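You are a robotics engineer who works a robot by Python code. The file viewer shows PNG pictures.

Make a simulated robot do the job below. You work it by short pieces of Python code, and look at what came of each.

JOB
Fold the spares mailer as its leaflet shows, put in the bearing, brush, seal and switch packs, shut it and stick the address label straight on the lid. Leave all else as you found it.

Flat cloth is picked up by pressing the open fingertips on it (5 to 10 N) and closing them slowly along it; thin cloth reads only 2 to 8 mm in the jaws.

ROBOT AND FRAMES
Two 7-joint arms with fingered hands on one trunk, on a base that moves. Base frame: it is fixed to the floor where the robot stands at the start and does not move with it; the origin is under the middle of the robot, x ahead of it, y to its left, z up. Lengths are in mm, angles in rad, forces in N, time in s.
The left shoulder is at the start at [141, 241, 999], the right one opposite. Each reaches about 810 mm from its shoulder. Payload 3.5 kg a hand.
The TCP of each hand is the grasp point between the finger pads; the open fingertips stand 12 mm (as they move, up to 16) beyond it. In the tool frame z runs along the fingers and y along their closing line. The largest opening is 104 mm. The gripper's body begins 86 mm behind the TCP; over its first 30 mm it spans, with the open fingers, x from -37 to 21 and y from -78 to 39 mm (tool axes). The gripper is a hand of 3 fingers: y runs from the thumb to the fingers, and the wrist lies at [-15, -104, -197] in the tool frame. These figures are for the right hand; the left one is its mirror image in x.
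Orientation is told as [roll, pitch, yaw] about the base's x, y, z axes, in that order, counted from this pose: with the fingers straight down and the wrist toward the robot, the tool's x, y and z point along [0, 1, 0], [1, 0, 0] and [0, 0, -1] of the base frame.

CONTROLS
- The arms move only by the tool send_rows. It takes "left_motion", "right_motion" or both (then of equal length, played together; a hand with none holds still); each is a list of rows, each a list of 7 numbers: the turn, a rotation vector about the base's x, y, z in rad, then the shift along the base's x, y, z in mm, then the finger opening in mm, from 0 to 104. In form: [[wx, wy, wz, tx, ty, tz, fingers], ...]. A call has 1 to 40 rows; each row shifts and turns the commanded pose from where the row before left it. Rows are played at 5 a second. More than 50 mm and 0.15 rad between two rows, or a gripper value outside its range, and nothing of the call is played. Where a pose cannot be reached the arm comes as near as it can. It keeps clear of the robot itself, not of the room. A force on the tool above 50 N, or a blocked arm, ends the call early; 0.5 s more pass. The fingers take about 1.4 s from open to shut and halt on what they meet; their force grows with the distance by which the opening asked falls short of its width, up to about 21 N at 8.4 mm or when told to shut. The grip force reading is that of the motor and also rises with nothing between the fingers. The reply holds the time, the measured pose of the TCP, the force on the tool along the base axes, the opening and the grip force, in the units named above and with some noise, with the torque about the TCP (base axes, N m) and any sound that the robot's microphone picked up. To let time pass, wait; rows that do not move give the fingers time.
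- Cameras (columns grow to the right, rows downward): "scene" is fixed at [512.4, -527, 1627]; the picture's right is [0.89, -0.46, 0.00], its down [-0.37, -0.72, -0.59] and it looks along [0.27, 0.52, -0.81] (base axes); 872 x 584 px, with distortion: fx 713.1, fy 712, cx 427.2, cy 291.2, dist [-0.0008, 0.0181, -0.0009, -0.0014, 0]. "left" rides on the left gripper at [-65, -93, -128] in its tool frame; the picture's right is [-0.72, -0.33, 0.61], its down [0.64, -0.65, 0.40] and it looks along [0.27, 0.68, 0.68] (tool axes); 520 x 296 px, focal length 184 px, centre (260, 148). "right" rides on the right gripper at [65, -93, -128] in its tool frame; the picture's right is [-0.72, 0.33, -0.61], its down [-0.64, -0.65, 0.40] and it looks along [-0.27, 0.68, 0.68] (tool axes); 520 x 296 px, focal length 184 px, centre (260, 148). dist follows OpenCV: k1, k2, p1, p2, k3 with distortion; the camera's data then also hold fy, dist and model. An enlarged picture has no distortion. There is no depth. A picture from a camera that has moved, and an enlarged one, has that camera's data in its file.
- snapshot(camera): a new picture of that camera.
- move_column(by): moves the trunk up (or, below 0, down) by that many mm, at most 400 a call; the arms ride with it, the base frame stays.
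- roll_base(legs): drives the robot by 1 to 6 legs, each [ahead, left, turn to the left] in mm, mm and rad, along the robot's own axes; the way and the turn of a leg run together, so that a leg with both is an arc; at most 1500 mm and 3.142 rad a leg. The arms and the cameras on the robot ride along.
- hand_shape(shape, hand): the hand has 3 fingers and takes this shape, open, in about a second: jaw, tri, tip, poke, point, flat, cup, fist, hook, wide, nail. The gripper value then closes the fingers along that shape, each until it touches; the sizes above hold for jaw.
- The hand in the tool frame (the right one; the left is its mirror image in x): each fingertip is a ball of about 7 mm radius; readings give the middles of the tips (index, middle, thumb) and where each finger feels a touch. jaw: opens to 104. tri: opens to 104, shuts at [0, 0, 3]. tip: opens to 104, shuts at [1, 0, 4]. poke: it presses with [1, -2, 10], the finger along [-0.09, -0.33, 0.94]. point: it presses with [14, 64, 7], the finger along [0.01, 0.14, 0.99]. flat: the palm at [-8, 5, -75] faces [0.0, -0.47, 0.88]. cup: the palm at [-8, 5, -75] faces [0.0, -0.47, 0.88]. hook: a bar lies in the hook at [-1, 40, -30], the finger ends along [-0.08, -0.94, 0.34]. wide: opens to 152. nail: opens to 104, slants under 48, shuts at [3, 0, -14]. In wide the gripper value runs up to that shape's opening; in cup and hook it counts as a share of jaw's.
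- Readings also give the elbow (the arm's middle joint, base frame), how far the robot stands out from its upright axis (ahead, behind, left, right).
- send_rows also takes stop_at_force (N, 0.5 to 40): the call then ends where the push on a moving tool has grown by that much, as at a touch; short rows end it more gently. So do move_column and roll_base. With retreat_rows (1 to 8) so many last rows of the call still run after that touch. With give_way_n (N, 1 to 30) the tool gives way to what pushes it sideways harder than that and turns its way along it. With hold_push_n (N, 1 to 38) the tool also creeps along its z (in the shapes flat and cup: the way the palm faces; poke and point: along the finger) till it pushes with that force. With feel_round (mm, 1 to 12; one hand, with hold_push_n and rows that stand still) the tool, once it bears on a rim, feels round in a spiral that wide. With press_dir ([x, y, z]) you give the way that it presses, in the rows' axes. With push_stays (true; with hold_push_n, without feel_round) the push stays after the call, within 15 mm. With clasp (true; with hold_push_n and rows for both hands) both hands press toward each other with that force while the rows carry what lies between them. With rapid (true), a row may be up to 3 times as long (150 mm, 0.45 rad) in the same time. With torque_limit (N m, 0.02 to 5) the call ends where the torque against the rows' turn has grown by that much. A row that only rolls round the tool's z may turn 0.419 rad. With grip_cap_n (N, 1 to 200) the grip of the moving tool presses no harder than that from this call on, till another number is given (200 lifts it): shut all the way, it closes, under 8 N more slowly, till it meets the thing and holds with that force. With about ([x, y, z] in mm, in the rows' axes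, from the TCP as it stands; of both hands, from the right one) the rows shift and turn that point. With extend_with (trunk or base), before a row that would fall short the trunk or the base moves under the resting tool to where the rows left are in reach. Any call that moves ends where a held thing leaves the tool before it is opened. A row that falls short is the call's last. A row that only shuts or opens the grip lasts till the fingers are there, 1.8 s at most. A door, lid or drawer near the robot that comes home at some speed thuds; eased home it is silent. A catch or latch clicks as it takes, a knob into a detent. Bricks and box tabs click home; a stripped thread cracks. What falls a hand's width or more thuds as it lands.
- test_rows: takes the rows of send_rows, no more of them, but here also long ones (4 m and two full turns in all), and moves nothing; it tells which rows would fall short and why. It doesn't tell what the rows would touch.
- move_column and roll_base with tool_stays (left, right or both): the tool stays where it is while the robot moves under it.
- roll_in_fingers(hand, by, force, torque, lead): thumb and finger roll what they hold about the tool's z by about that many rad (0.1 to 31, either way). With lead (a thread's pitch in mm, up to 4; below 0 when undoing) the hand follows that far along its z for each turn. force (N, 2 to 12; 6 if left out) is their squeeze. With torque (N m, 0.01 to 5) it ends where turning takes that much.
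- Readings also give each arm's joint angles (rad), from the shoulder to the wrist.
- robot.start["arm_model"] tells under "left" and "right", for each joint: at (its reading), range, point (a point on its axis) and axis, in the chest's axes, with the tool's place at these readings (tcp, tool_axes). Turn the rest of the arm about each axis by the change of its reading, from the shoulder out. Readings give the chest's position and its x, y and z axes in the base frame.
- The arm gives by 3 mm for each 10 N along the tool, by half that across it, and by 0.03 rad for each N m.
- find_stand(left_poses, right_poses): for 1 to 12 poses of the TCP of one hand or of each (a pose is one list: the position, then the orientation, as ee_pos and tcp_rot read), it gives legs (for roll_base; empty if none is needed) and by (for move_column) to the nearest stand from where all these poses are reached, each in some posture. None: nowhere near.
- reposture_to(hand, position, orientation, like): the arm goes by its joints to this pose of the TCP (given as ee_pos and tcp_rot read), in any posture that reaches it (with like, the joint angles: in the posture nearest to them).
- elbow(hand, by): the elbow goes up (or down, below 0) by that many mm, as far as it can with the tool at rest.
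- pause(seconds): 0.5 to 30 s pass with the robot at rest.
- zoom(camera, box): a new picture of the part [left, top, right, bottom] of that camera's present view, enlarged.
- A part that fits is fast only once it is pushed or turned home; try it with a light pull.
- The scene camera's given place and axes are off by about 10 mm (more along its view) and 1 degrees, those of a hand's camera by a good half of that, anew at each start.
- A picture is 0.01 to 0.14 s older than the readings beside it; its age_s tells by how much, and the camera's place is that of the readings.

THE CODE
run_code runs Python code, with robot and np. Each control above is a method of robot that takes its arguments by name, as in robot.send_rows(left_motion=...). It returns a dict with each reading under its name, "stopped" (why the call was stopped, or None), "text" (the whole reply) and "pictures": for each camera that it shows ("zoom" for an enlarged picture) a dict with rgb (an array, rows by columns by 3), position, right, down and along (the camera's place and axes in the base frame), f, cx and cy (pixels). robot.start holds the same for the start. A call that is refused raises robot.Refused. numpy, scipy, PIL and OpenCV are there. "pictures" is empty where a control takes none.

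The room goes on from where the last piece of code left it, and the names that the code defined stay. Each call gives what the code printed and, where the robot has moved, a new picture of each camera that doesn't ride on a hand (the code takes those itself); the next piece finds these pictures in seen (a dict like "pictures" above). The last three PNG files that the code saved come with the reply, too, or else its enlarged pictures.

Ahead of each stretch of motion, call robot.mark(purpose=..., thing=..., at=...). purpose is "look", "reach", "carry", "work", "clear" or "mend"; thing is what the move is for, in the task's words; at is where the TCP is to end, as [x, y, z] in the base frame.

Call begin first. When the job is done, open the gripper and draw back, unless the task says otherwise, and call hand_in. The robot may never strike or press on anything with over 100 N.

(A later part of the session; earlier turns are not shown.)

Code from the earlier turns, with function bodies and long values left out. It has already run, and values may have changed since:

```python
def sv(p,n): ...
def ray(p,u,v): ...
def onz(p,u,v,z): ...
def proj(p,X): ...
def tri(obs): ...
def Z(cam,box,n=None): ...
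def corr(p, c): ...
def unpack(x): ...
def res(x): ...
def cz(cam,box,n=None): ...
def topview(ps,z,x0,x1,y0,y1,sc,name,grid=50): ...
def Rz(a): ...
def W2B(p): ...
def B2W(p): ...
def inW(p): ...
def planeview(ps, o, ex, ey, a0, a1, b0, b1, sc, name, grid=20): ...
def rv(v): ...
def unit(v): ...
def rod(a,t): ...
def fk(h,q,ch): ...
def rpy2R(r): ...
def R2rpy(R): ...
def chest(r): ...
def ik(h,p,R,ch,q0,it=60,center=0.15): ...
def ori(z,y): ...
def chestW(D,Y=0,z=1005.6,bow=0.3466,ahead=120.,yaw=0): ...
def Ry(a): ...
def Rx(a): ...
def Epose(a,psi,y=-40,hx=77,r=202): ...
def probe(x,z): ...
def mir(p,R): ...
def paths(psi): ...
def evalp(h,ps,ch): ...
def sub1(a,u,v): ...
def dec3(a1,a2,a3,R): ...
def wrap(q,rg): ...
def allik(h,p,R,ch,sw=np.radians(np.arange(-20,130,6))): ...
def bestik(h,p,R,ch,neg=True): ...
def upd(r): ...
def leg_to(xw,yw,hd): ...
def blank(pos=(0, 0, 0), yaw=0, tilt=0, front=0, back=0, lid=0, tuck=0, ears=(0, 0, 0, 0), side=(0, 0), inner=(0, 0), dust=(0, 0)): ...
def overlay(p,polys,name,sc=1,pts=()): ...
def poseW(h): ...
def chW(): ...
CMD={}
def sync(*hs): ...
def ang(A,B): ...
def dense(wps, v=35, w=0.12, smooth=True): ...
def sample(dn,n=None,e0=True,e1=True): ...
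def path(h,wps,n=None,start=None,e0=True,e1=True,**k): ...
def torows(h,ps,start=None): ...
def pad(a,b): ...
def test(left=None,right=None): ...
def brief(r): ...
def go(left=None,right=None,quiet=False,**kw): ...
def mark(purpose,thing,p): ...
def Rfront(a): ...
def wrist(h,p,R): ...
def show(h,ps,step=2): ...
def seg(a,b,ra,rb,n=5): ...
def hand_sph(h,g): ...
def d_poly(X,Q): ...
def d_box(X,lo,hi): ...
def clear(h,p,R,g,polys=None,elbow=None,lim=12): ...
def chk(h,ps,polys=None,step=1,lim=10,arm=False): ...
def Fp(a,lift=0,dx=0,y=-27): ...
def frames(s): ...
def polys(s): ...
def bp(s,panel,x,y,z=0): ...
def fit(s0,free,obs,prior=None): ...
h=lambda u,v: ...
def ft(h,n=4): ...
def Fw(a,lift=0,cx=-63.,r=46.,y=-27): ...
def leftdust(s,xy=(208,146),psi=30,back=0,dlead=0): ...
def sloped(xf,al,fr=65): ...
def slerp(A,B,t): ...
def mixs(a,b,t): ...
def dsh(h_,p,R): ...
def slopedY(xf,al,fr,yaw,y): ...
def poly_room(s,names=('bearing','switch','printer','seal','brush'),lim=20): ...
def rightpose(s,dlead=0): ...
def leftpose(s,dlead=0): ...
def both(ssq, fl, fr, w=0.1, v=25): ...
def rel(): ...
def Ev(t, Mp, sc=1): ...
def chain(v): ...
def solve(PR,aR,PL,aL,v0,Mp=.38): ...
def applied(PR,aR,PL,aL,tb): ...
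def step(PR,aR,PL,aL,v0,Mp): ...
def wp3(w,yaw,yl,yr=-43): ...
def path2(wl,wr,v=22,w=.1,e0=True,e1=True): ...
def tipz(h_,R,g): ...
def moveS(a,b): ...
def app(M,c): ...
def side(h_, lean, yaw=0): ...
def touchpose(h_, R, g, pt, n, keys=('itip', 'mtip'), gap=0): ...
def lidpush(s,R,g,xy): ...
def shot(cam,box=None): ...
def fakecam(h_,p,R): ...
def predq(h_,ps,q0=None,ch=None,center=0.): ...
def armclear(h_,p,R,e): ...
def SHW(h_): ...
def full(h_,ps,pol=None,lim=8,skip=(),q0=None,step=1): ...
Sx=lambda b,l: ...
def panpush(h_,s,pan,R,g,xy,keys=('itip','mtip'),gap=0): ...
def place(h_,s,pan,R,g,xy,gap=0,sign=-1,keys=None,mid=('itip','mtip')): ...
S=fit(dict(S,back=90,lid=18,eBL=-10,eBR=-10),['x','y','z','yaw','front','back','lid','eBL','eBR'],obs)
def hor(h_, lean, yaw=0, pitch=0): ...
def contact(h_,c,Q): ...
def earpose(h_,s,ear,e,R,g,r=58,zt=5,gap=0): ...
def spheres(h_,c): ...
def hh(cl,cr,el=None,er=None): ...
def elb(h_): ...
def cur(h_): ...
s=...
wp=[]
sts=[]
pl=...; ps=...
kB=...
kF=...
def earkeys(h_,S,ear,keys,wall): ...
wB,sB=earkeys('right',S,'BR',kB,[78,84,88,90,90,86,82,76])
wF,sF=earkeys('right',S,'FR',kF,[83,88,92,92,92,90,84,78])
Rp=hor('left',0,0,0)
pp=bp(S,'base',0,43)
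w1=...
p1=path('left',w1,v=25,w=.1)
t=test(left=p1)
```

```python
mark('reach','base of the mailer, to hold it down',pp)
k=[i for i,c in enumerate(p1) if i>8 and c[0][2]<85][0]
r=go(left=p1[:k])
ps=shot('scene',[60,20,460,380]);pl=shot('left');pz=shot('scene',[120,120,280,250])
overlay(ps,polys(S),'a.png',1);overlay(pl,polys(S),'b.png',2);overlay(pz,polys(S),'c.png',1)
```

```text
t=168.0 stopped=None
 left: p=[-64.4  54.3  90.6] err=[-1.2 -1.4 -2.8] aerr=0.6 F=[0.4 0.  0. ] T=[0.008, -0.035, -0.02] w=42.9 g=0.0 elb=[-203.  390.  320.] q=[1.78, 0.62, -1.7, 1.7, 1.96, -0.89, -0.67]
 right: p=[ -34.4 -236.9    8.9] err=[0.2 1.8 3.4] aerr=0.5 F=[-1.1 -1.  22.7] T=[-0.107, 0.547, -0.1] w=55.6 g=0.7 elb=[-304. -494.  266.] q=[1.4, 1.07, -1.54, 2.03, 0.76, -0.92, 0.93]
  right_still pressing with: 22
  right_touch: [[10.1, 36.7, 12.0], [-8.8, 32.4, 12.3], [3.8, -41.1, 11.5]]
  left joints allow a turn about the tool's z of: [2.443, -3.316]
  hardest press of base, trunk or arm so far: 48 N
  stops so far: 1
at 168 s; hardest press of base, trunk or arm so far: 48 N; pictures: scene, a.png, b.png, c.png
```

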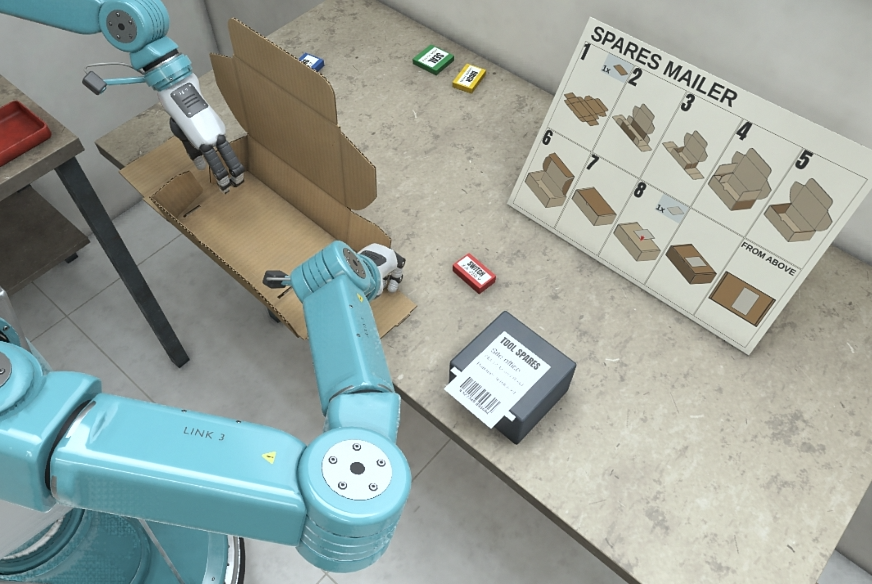

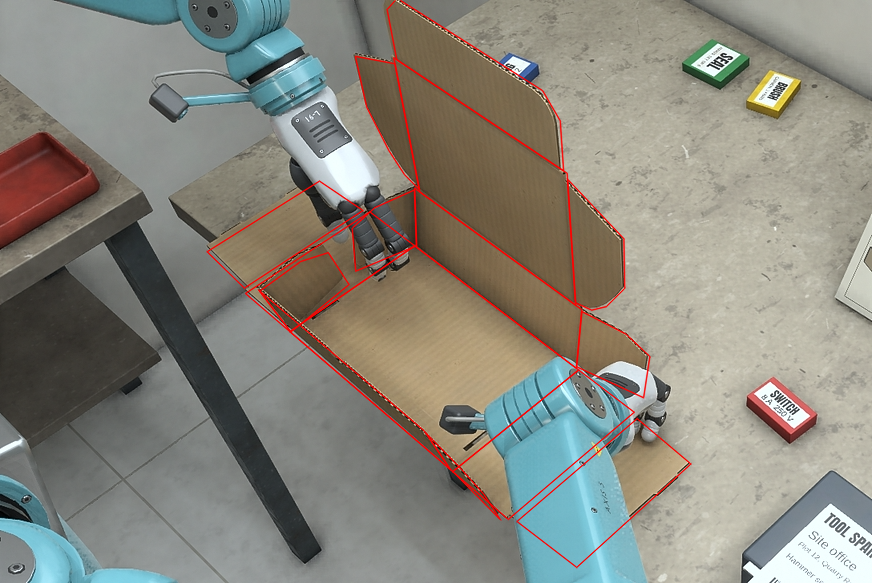

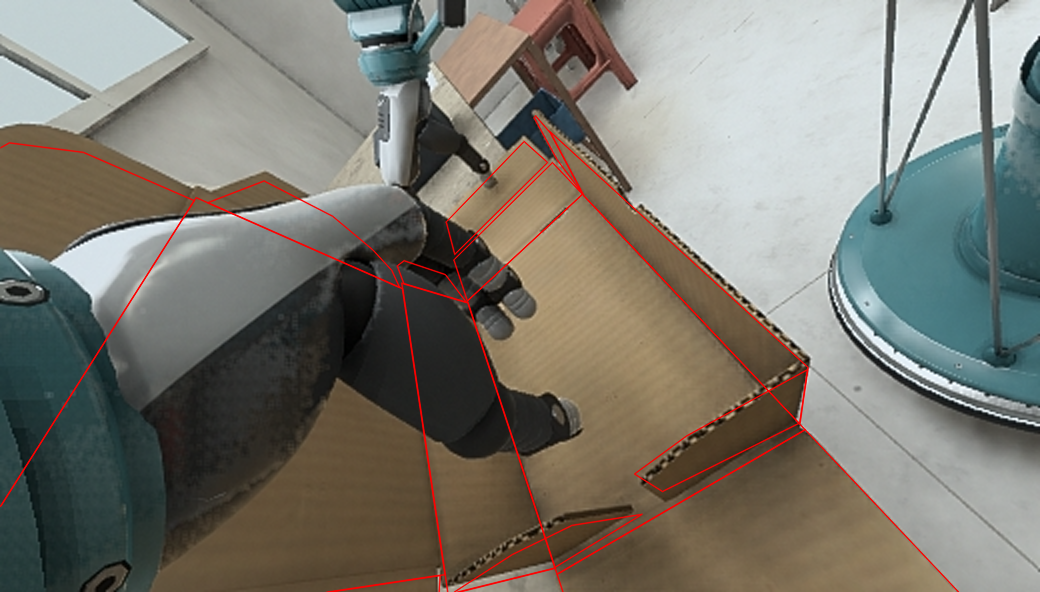

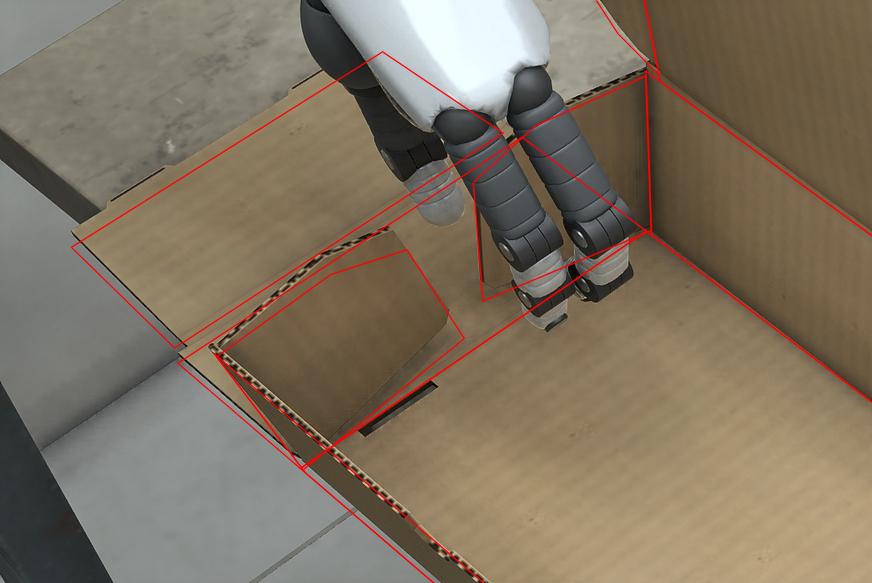

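```python
S.update(eFL=87,front=79)
pa=path('left',[(np.array([pp[0],pp[1],62.]),Rp,82),(np.array([pp[0],pp[1],13.]),Rp,86)],v=25)
r=go(left=pa,quiet=True)
r=go(left=[CMD['left']]*5,hold_push_n=9)
sync('left');print(CMD['left'][0])
ps=shot('scene',[60,20,460,380]);pl=shot('left');pr=shot('right')
overlay(ps,polys(S),'a.png',1);overlay(pl,polys(S),'b.png',2);overlay(pr,polys(S),'c.png',2)
print(poseW('right')[1].round(2))
```

```text
t=171.1 stopped=None
 left: p=[-57.2  31.7   7.1] err=[ 0.3 -1.2 -5.9] aerr=0.5 F=[0.  1.5 8.3] T=[-0.425, -0.069, 0.01] w=86.9 g=0.0 elb=[-189.  360.  276.] q=[1.62, 0.51, -1.76, 1.57, 1.84, -0.76, -0.7]
 right: p=[ -34.5 -237.     8.9] err=[0.  1.7 3.4] aerr=0.5 F=[ 0.9 -1.  21.5] T=[-0.098, 0.544, -0.04] w=55.5 g=0.1 elb=[-301. -493.  263.] q=[1.4, 1.07, -1.54, 2.02, 0.76, -0.92, 0.93]
  left_mean force: [-0.51, 0.55, 6.62]
  left_touch: [-, [9.2, 50.8, 11.5], -]
  right_mean force: [0.81, -0.38, 21.88]
  right_still pressing with: 22
  right_touch: [[10.3, 36.8, 12.0], [-8.8, 32.5, 12.2], [4.3, -41.0, 11.0]]
  left joints allow a turn about the tool's z of: [2.269, -0.175]
  hardest press of base, trunk or arm so far: 48 N
  stops so far: 1
[-57.2  31.7   7.1]
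[[-0.3  1.   0. ]
 [ 1.   0.3  0. ]
 [ 0.   0.  -1. ]]
at 171 s; hardest press of base, trunk or arm so far: 48 N; pictures: scene, a.png, b.png, c.png
```

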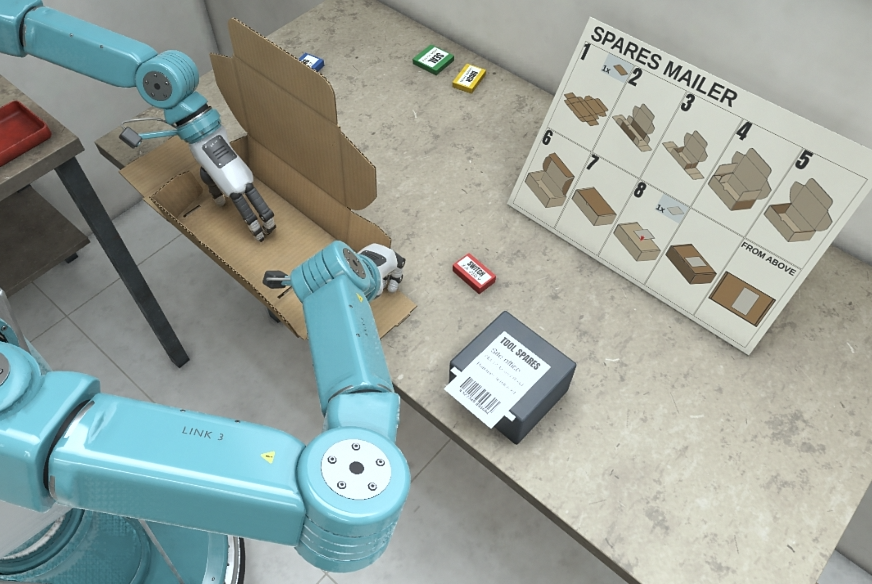

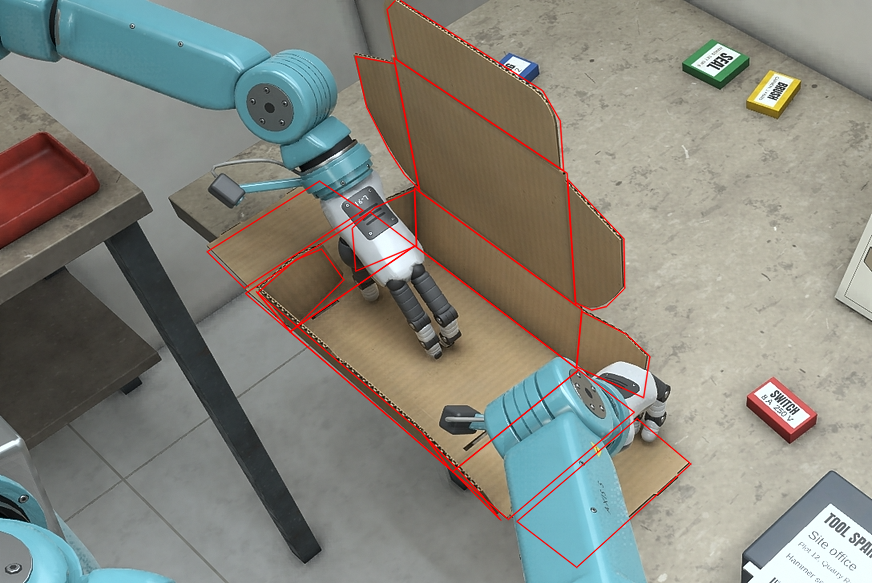

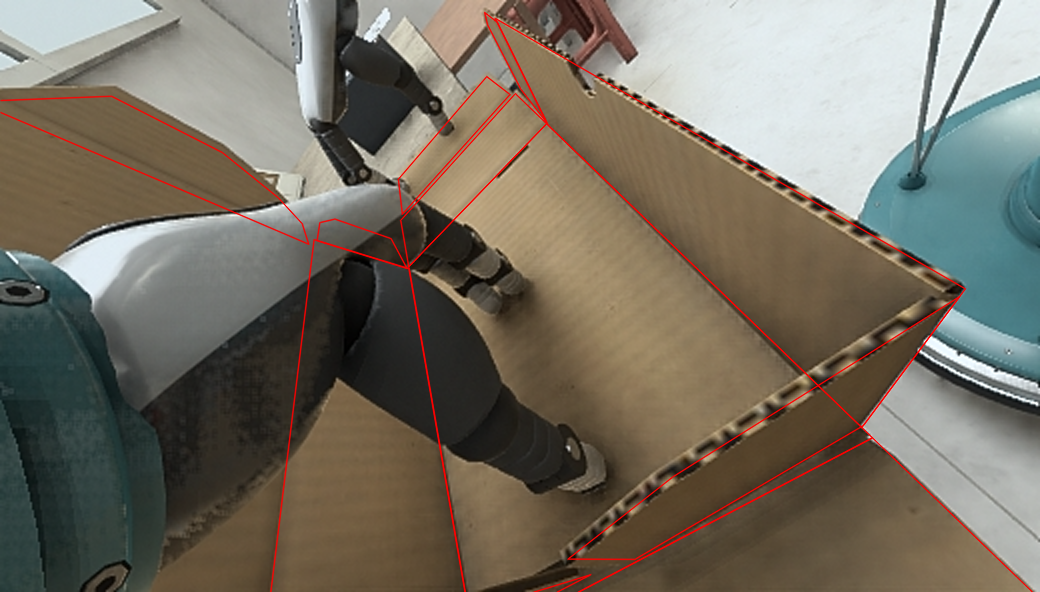

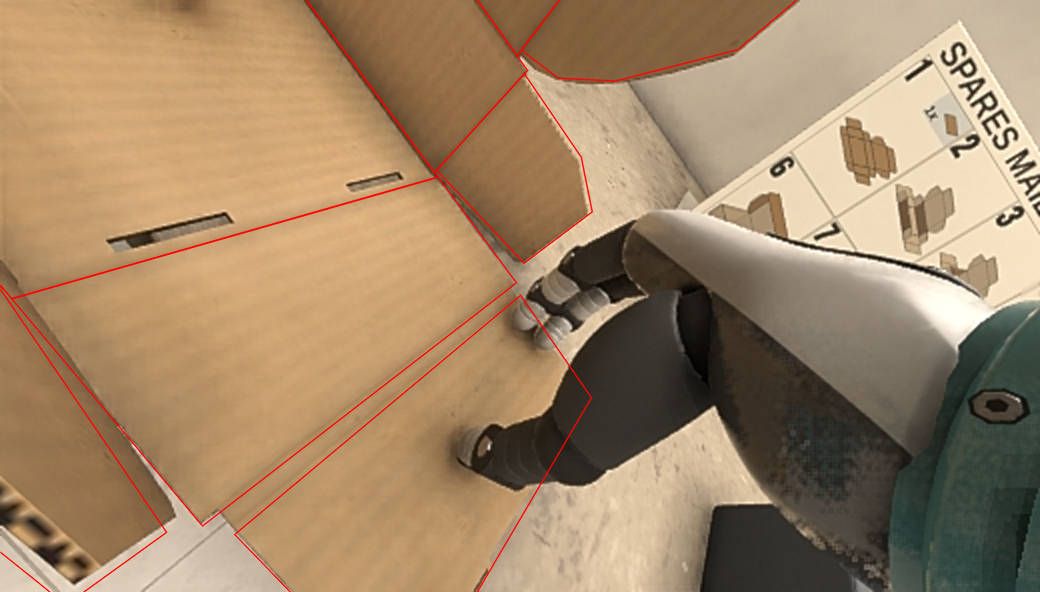

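```python
sync('right');CMD['right']=(CMD['right'][0],CMD['right'][1],56.)
S2=dict(S);S2['x']-=14;S2['eBR']=-13
kB=[(-13,25,8,-2,60),(10,26,5,4,61),(35,28,3,5,61),(60,28,4,0,58),(90,22,10,-9,55),(120,14,16,-15,53),(140,9,18,-19,54),(165,6,18,-22,55)]
wB,sB=earkeys('right',S2,'BR',kB,[78,84,88,90,90,86,82,76])
for c,s2 in zip(wB,sB): print(c[0].round(),dsh('right',c[0],c[1]),contact('right',c,polys(s2)['earBR'])[:1],[x for x in clear('right',*c,polys(s2),None,22) if x[2] not in('earBR','table','sideR','base','innerR')][:4])
c0=CMD['right'];RB=wB[0][1]
wr=[(c0[0]+[0,-2,20],slerp(c0[1],RB,.05),50),(np.array([15,-248,34.]),slerp(c0[1],RB,.55),10),(np.array([wB[0][0][0]+10,-232,26.]),slerp(c0[1],RB,.9),0),(wB[0][0]+[12,-2,1],RB,0)]
pr_=path('right',wr,v=25,w=.12)
o=full('right',pr_,polys(S2),lim=12,skip=('table','innerR'));print([dsh('right',c[0],c[1]) for c in pr_]);print([round(c[2]) for c in pr_])
c=CMD['left'];Rl=hor('left',1.2,0,0)
pl_=[(c[0]+[0,0,-1.],slerp(c[1],Rl,.5),86),(c[0]+[0,0,-1.],Rl,86),(c[0]+[0,0,-1.],Rl,86)];pl_+=path('left',[(c[0]+[-14,0,-1.],Rl,86)],start=pl_[-1],n=4)
print(test(left=pl_,right=pr_))
```

```text
[  47. -188.   19.] 537 [(-0.0, 'index', [37.0, -183.0, 56.0])] [(14, 'index', 'dustR'), (18, 'palm', 'dustR'), (20, 'wrist', 'printer')]
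[  11. -200.   19.] 531 [(-0.4, 'index', [5.0, -195.0, 57.0])] [(15, 'wrist', 'printer'), (21, 'wrist', 'label')]
[ -22. -195.   19.] 509 [(-0.4, 'itip', [-28.0, -187.0, 20.0])] [(9, 'wrist', 'printer'), (16, 'wrist', 'label')]
[ -44. -176.   19.] 472 [(-0.3, 'itip', [-50.0, -167.0, 19.0])] [(14, 'wrist', 'printer'), (21, 'middle', 'dustR')]
[ -56. -153.   19.] 412 [(-0.0, 'middle', [-47.0, -138.0, 60.0])] []
[ -57. -125.   18.] 371 [(-0.3, 'middle', [-48.0, -107.0, 58.0])] []
[ -47. -104.   18.] 362 [(-0.1, 'middle', [-39.0, -83.0, 57.0])] [(21, 'cam', 'earFR')]
[-26. -85.  17.] 375 [(-0.2, 'mtip', [-13.0, -81.0, 19.0])] [(12, 'cam', 'earFR'), (13, 'mtip', 'back'), (18, 'middle', 'back')]
right 13 rows; arm clearance (26, 'printer') at 12 joint margin 0.47 end elbow [-227. -396.  217.] q [1.3, 0.6, -1.2, 0.9, 2.4, -1.2, -1.6]
   11 [  58. -205.   22.] 0 [(12, 'index', 'earBR')]
   12 [  59. -190.   20.] 0 [(11, 'index', 'earBR')]
[349, 351, 362, 379, 401, 425, 448, 474, 502, 526, 541, 547, 548]
[53, 45, 38, 31, 23, 16, 10, 7, 4, 2, 0, 0, 0]
every row is in reach
left fingertips at the last pose, as now bent (base frame): [[575.0, 192.0, 785.0], [591.0, 198.0, 786.0], [544.0, 288.0, 786.0]]
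right fingertips at the last pose, as now bent (base frame): [[750.0, 109.0, 804.0], [768.0, 113.0, 805.0], [772.0, 48.0, 775.0]]
at 171 s; hardest press of base, trunk or arm so far: 48 N; pictures: scene
```

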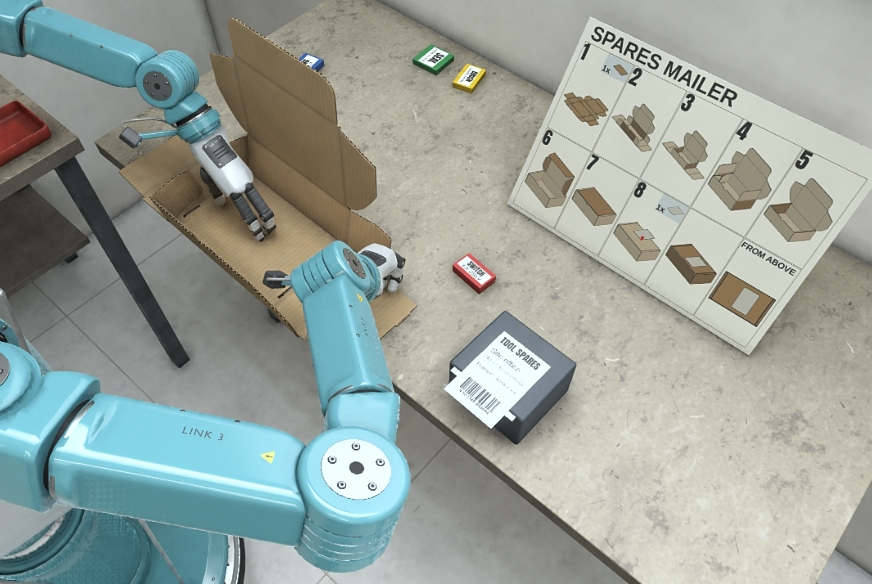

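```python
kB=[(-13,22,6,-2,62),(10,22,4,4,62),(35,22,3,5,61),(60,23,4,0,58),(90,20,10,-9,55),(120,14,16,-15,53),(140,9,18,-19,54),(165,6,17,-21,55)]
wB,sB=earkeys('right',S2,'BR',kB,[78,84,88,90,90,86,82,76])
for c,s2 in zip(wB,sB): print(c[0].round(),dsh('right',c[0],c[1]),contact('right',c,polys(s2)['earBR'])[:1],[x for x in clear('right',*c,polys(s2),None,32) if x[2] not in('earBR','table','sideR','base','innerR')][:4])
c0=CMD['right'];RB=wB[0][1]
wr=[(c0[0]+[0,-2,20],slerp(c0[1],RB,.05),50),(np.array([15,-248,34.]),slerp(c0[1],RB,.55),10),(np.array([wB[0][0][0]+10,-232,28.]),slerp(c0[1],RB,.85),0),(wB[0][0]+[12,-2,1],RB,0)]
pr_=path('right',wr,v=25,w=.12)
o=full('right',pr_,polys(S2),lim=20,skip=('table','innerR','earBR','sideR'))
t=test(left=pl_,right=pr_);print(t)
if t.startswith('every'):
    mark('reach','right back ear of the mailer',pr_[-1][0])
    r=go(left=pl_,right=pr_)
    r=go(left=[CMD['left']]*7,hold_push_n=26,push_stays=True)
    ps=shot('scene',[60,20,460,380]);pl=shot('left');pr=shot('right')
    overlay(ps,polys(S2),'a.png',1);overlay(pl,polys(S2),'b.png',2);overlay(pr,polys(S2),'c.png',2)
```

```text
[  47. -191.   19.] 540 [(-0.1, 'index', [37.0, -183.0, 55.0])] [(13, 'index', 'dustR'), (17, 'palm', 'dustR'), (30, 'wrist', 'printer')]
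[  12. -201.   19.] 530 [(-0.2, 'index', [6.0, -194.0, 56.0])] [(19, 'index', 'dustR'), (23, 'palm', 'dustR'), (28, 'wrist', 'printer')]
[ -22. -195.   19.] 503 [(-0.5, 'index', [-27.0, -188.0, 45.0])] [(19, 'palm', 'dustR'), (21, 'middle', 'dustR'), (24, 'index', 'dustR'), (28, 'wrist', 'printer')]
[ -44. -176.   19.] 465 [(-0.4, 'index', [-51.0, -169.0, 44.0])] [(17, 'middle', 'dustR'), (18, 'palm', 'dustR'), (32, 'wrist', 'printer')]
[ -56. -154.   18.] 409 [(-0.4, 'middle', [-46.0, -137.0, 59.0])] []
[ -57. -125.   18.] 371 [(-0.3, 'middle', [-48.0, -107.0, 58.0])] []
[ -47. -104.   18.] 362 [(-0.1, 'middle', [-39.0, -83.0, 57.0])] [(21, 'cam', 'earFR'), (32, 'mtip', 'back')]
[-26. -85.  17.] 378 [(-0.3, 'mtip', [-13.0, -81.0, 19.0])] [(13, 'mtip', 'back'), (16, 'cam', 'earFR'), (18, 'middle', 'back'), (24, 'ttip', 'back')]
right 13 rows; arm clearance (36, 'printer') at 12 joint margin 0.47 end elbow [-221. -391.  223.] q [1.3, 0.6, -1.2, 0.8, 2.3, -1.2, -1.6]
   12 [  59. -193.   20.] 0 [(20, 'index', 'dustR')]
every row is in reach
left fingertips at the last pose, as now bent (base frame): [[575.0, 192.0, 785.0], [591.0, 198.0, 786.0], [544.0, 288.0, 786.0]]
right fingertips at the last pose, as now bent (base frame): [[750.0, 107.0, 802.0], [767.0, 112.0, 803.0], [775.0, 45.0, 776.0]]
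t=174.2 stopped=None
 left: p=[-70.4  29.7   6.2] err=[ 0.8 -2.   0.1] aerr=0.6 F=[-1.1  2.8 11.6] T=[-0.087, -0.03, 0.04] w=82.9 g=0.2 elb=[-192.  368.  277.] q=[1.63, 0.53, -1.76, 1.63, 1.82, -0.74, -0.66]
 right: p=[  57.1 -197.7    8.5] err=[ -1.4  -5.2 -11. ] aerr=0.5 F=[ 2.6 -8.4  3.5] T=[0.304, 0.171, 0.06] w=0.0 g=20.9 elb=[-221. -395.  219.] q=[1.33, 0.61, -1.25, 0.82, 2.34, -1.2, -1.65]
  left_touch: [-, [9.5, 45.5, 11.0], [-4.0, -56.6, 10.2]]
  right_touch: [[10.6, 24.3, -33.0], -, -]
  left joints allow a turn about the tool's z of: [2.443, -0.175]
  right joints allow a turn about the tool's z of: [0.873, -0.175]
  hardest press of base, trunk or arm so far: 48 N
  stops so far: 1
t=176.2 stopped=None
 left: p=[-68.8  29.    6. ] err=[ 2.4 -2.6 -0.1] aerr=0.6 F=[-1.5  1.2 23.6] T=[0.216, -0.053, 0.09] w=84.3 g=1.0 elb=[-192.  366.  278.] q=[1.62, 0.53, -1.76, 1.63, 1.8, -0.74, -0.65]
 right: p=[  56.5 -193.4    7.3] err=[ -2.1  -0.8 -12.2] aerr=0.4 F=[ 0.1 -0.  -0.2] T=[-0.039, -0.017, -0.02] w=0.0 g=20.8 elb=[-219. -389.  220.] q=[1.32, 0.61, -1.25, 0.83, 2.34, -1.18, -1.64]
  left_mean force: [-2.76, 1.06, 23.93]
  left_still pressing with: 26
  left_touch: [[-7.9, 52.4, 11.3], [8.7, 45.0, 11.6], [-4.2, -58.6, 9.4]]
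  right_mean force: [1.07, -0.96, -0.06]
  left joints allow a turn about the tool's z of: [2.443, -0.175]
  hardest press of base, trunk or arm so far: 48 N
  stops so far: 1
at 177 s; hardest press of base, trunk or arm so far: 48 N; pictures: scene, a.png, b.png, c.png
```

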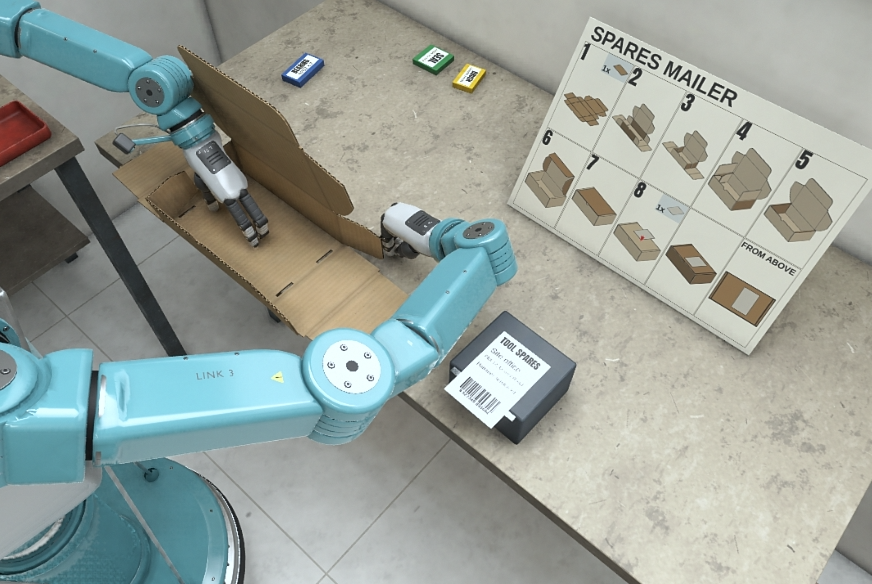

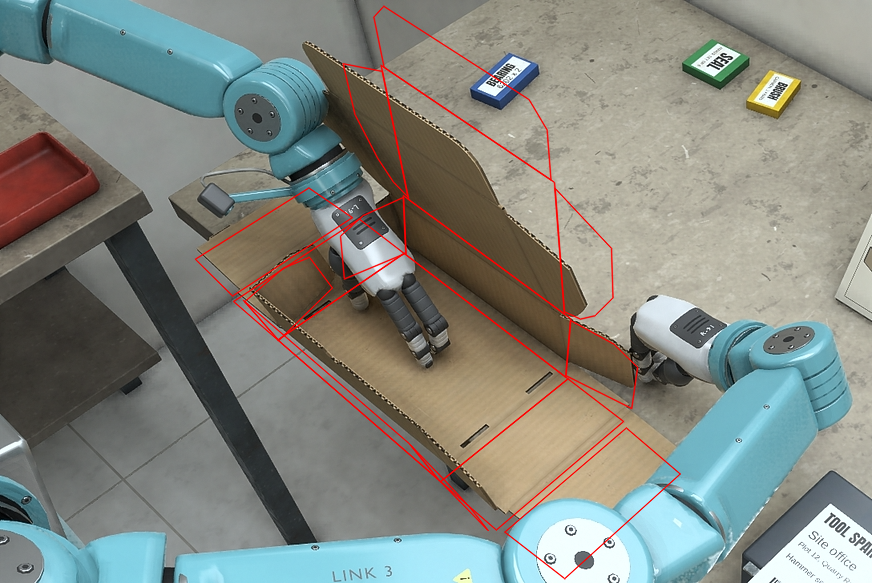

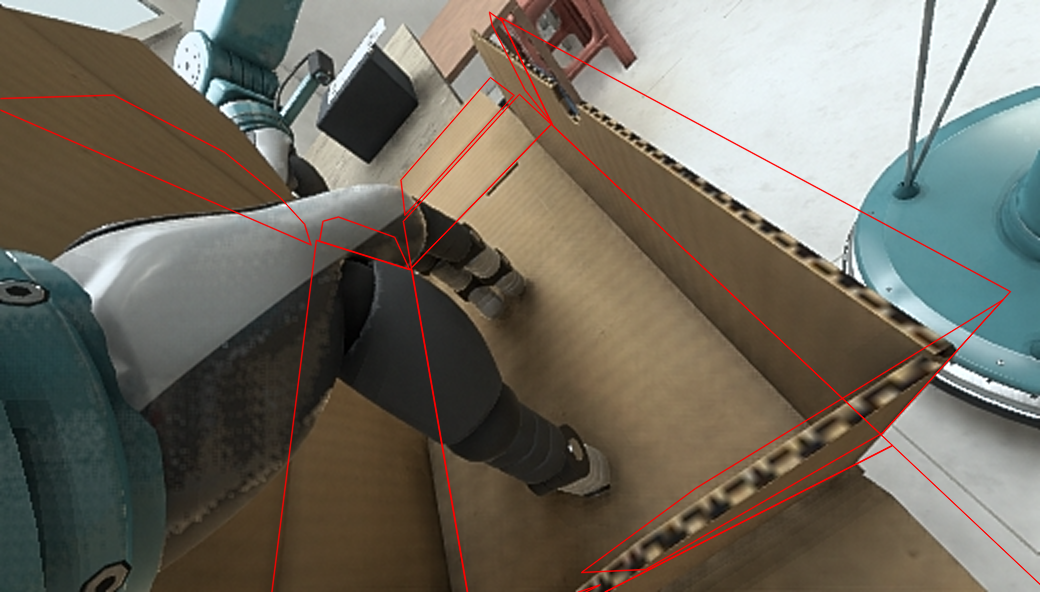

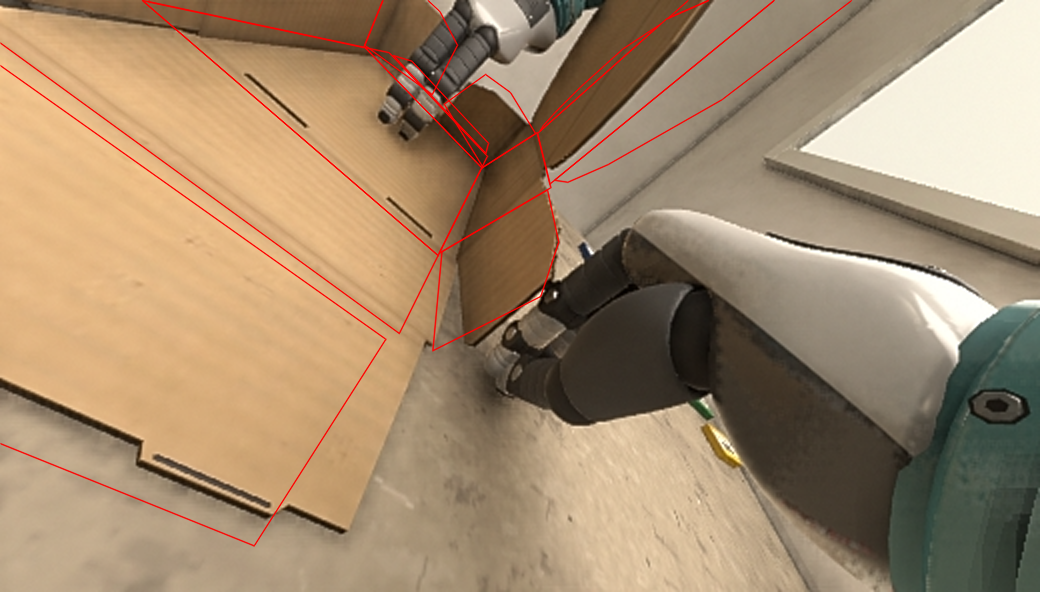

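```python
s=fit(S2,['x','y','yaw','back','lid','eBR','front'],[(pr,h(346,528),'innerR',(70,-270)),(pr,h(468,343),'earBR',(79,-189)),(pr,h(545,288),'earBR',(130,-189)),(pr,h(409,217),'base',(40,-113.3)),(pr,h(276,100),'base',(-40,-113.3)),(ps,(539,382),'base',(40,-113.3)),(ps,(474,436),'base',(-40,-113.3)),(ps,(569,265),'dustR',(268,-172)),(ps,(585,311),'dustR',(213,-172)),(ps,(562,316),'back',(148,-117)),(pl,h(953,348),'front',(-148,117)),(pl,h(503,178),'base',(-40,-113.3)),(ps,(196,249),'innerL',(-70,270)),(ps,(252,290),'front',(-148,117))])
overlay(ps,polys(s),'a.png',1);overlay(pl,polys(s),'b.png',2);overlay(pr,polys(s),'c.png',2)
```

```text
{'x': -60.4, 'y': -3.5, 'yaw': 0.1, 'back': 91.4, 'lid': 11.0, 'eBR': -12.0, 'front': 80.2} res [1.2, 3.5, 4.4, 0.6, 0.3, 2.8, 1.8, 3.5, 3.8, 1.7, 3.5, 3.8, 3.6, 1.7]
at 177 s; hardest press of base, trunk or arm so far: 48 N; pictures: a.png, b.png, c.png
```

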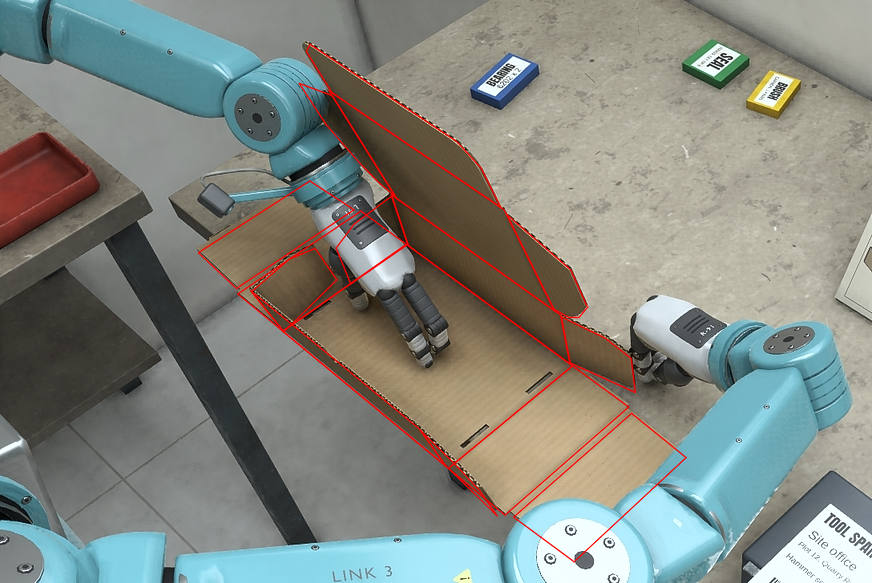

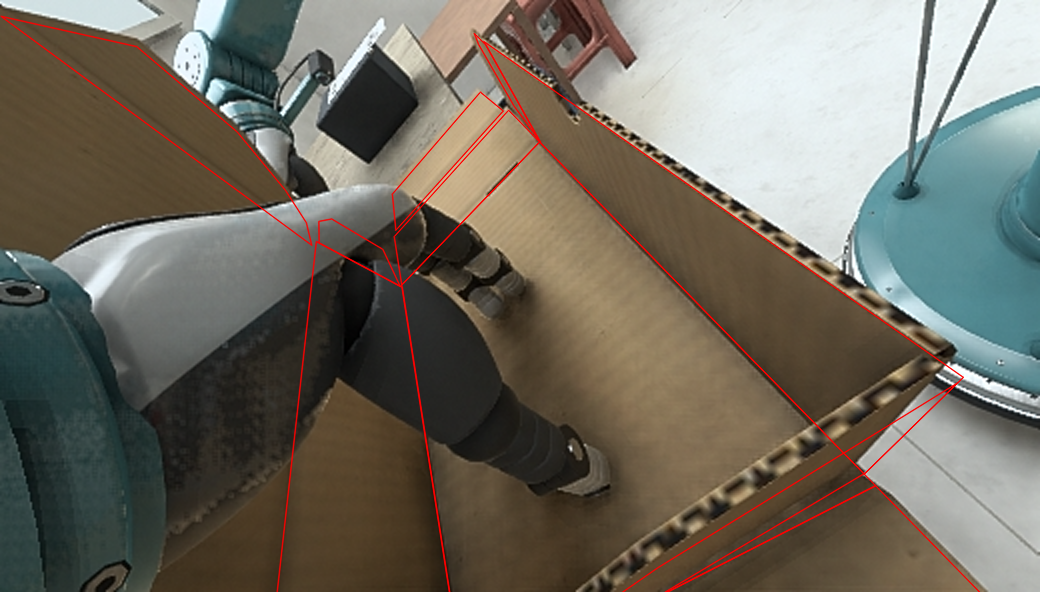

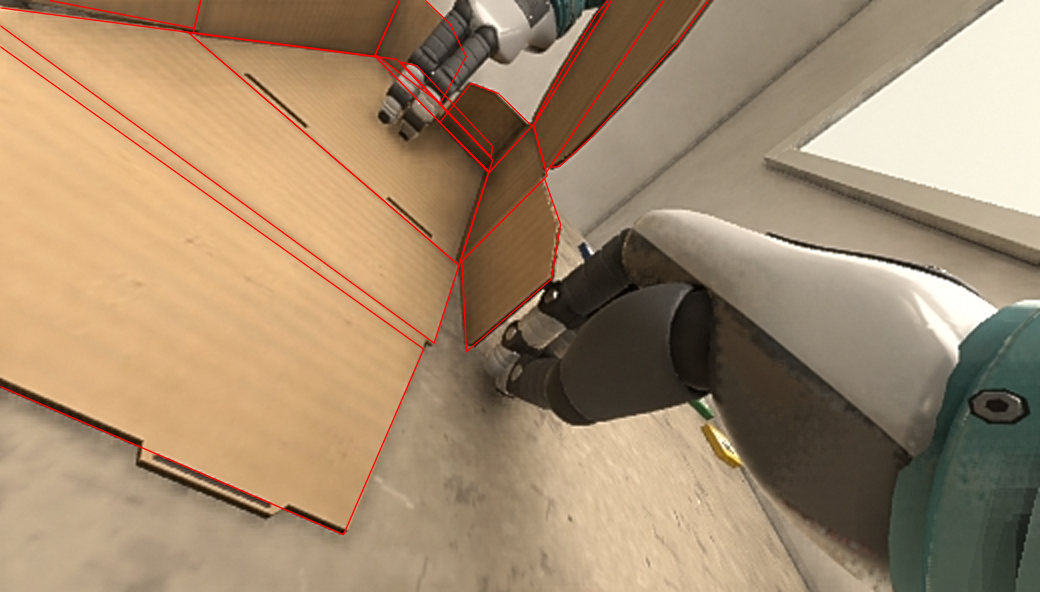

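```python
S.update(s);sync('right');CMD['right']=(CMD['right'][0]+[.5,0,1.],CMD['right'][1],0)
kB=[(-12,22,6,-1,62),(10,24,4,4,62),(35,25,3,5,61),(60,25,4,0,58),(90,20,10,-9,55),(120,14,16,-15,53),(140,9,18,-19,54),(165,6,17,-21,55)]
wB,sB=earkeys('right',S,'BR',kB,[91,92,92,92,91,87,82,76])
for c,s2 in zip(wB,sB): print(c[0].round(),dsh('right',c[0],c[1]),contact('right',c,polys(s2)['earBR'])[:1],hh(cur('left'),c),[x for x in clear('right',*c,polys(s2),None,32) if x[2] not in('earBR','table','sideR','base','innerR')][:4])
p1=path('right',wB,v=13,w=.08)
o=full('right',p1,polys(S),lim=15,skip=('table','innerR','earBR','sideR','base'))
t=test(right=p1);print(t)
```

```text
[  47. -184.   19.] 541 [(-0.1, 'index', [38.0, -177.0, 56.0])] (159, 'middle', 'index') [(24, 'index', 'dustR'), (28, 'palm', 'dustR')]
[  19. -192.   19.] 536 [(-0.3, 'index', [13.0, -186.0, 45.0])] (155, 'middle', 'index') [(22, 'index', 'dustR'), (23, 'wrist', 'printer'), (27, 'palm', 'dustR')]
[  -9. -187.   19.] 515 [(-0.4, 'itip', [-15.0, -179.0, 19.0])] (141, 'middle', 'middle') [(20, 'wrist', 'printer'), (22, 'index', 'dustR'), (22, 'palm', 'dustR'), (25, 'middle', 'dustR')]
[ -31. -168.   19.] 478 [(-0.5, 'itip', [-36.0, -160.0, 19.0])] (115, 'middle', 'middle') [(15, 'middle', 'dustR'), (16, 'palm', 'dustR'), (28, 'wrist', 'printer')]
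[ -43. -147.   18.] 420 [(-0.3, 'middle', [-33.0, -130.0, 59.0])] (89, 'middle', 'middle') []
[ -44. -119.   18.] 382 [(-0.2, 'middle', [-35.0, -100.0, 58.0])] (59, 'middle', 'middle') []
[-34. -96.  18.] 374 [(-0.3, 'middle', [-26.0, -76.0, 57.0])] (35, 'middle', 'index') [(20, 'cam', 'earFR'), (32, 'mtip', 'back')]
[-13. -77.  17.] 391 [(-0.2, 'mtip', [0.0, -74.0, 19.0])] (22, 'middle', 'index') [(13, 'mtip', 'back'), (15, 'cam', 'earFR'), (18, 'middle', 'back'), (24, 'ttip', 'back')]
right 18 rows; arm clearance (25, 'printer') at 5 joint margin 0.48 end elbow [-247. -433.  234.] q [1.4, 0.8, -1.5, 1.9, 1.0, -0.5, -0.2]
   16 [-18. -81.  17.] 0 [(13, 'mtip', 'back'), (14, 'cam', 'earFR'), (14, 'middle', 'back')]
   17 [-13. -77.  17.] 0 [(7, 'mtip', 'back'), (9, 'middle', 'back'), (13, 'middle', 'lid'), (15, 'cam', 'earFR')]
every row is in reach
right fingertips at the last pose, as now bent (base frame): [[653.0, 160.0, 797.0], [670.0, 165.0, 803.0], [660.0, 162.0, 803.0]]
at 179 s; hardest press of base, trunk or arm so far: 48 N; pictures: scene
```

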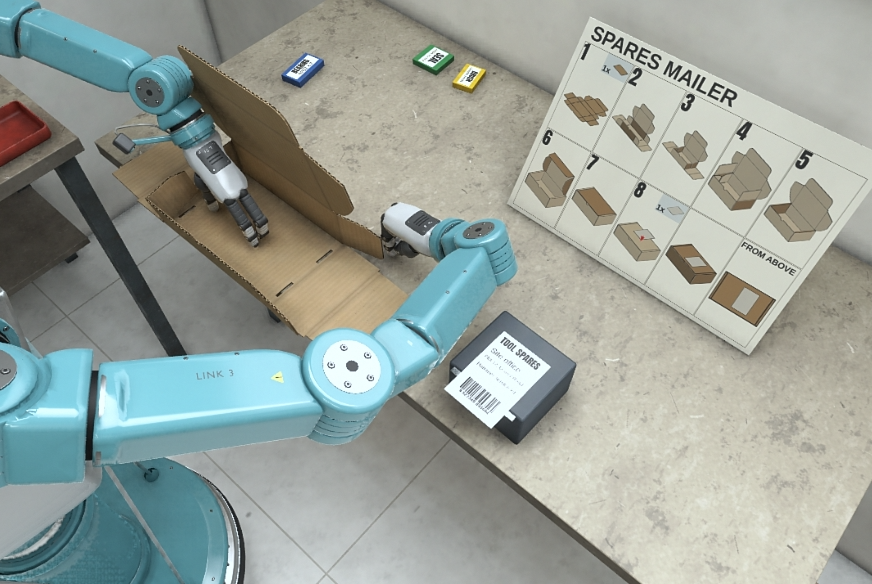

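```python
mark('work','right back ear of the mailer',p1[-1][0])
r=go(right=p1+[p1[-1]]*8)
ps=shot('scene',[60,20,460,380]);pl=shot('left');pr=shot('right')
overlay(ps,polys(sB[-1]),'a.png',1);overlay(pl,polys(sB[-1]),'b.png',2);overlay(pr,polys(sB[-1]),'c.png',2)
```

```text
t=185.2 stopped=None
 left: p=[-68.6  28.8   6. ] err=[ 2.7 -2.9 -0.1] aerr=0.5 F=[-1.8  1.5 26.7] T=[0.151, -0.027, 0.04] w=84.3 g=0.8 elb=[-195.  364.  278.] q=[1.62, 0.52, -1.76, 1.62, 1.81, -0.74, -0.66]
 right: p=[-12.2 -79.   13.9] err=[ 0.5 -1.6 -3.4] aerr=0.2 F=[-0.7 -0.2  0.3] T=[-0.024, -0.034, 0.0] w=0.0 g=20.8 elb=[-242. -436.  238.] q=[1.39, 0.78, -1.56, 1.84, 1.0, -0.5, -0.17]
  left_mean force: [-2.97, 1.43, 25.92]
  left_still pressing with: 26
  left_touch: [[-8.9, 52.6, 11.7], [9.6, 45.5, 10.3], [-3.9, -58.2, 9.1]]
  right_mean force: [-0.47, -0.39, 0.2]
  right joints allow a turn about the tool's z of: [2.793, -3.491]
  hardest press of base, trunk or arm so far: 48 N
  stops so far: 1
at 185 s; hardest press of base, trunk or arm so far: 48 N; pictures: scene, a.png, b.png, c.png
```

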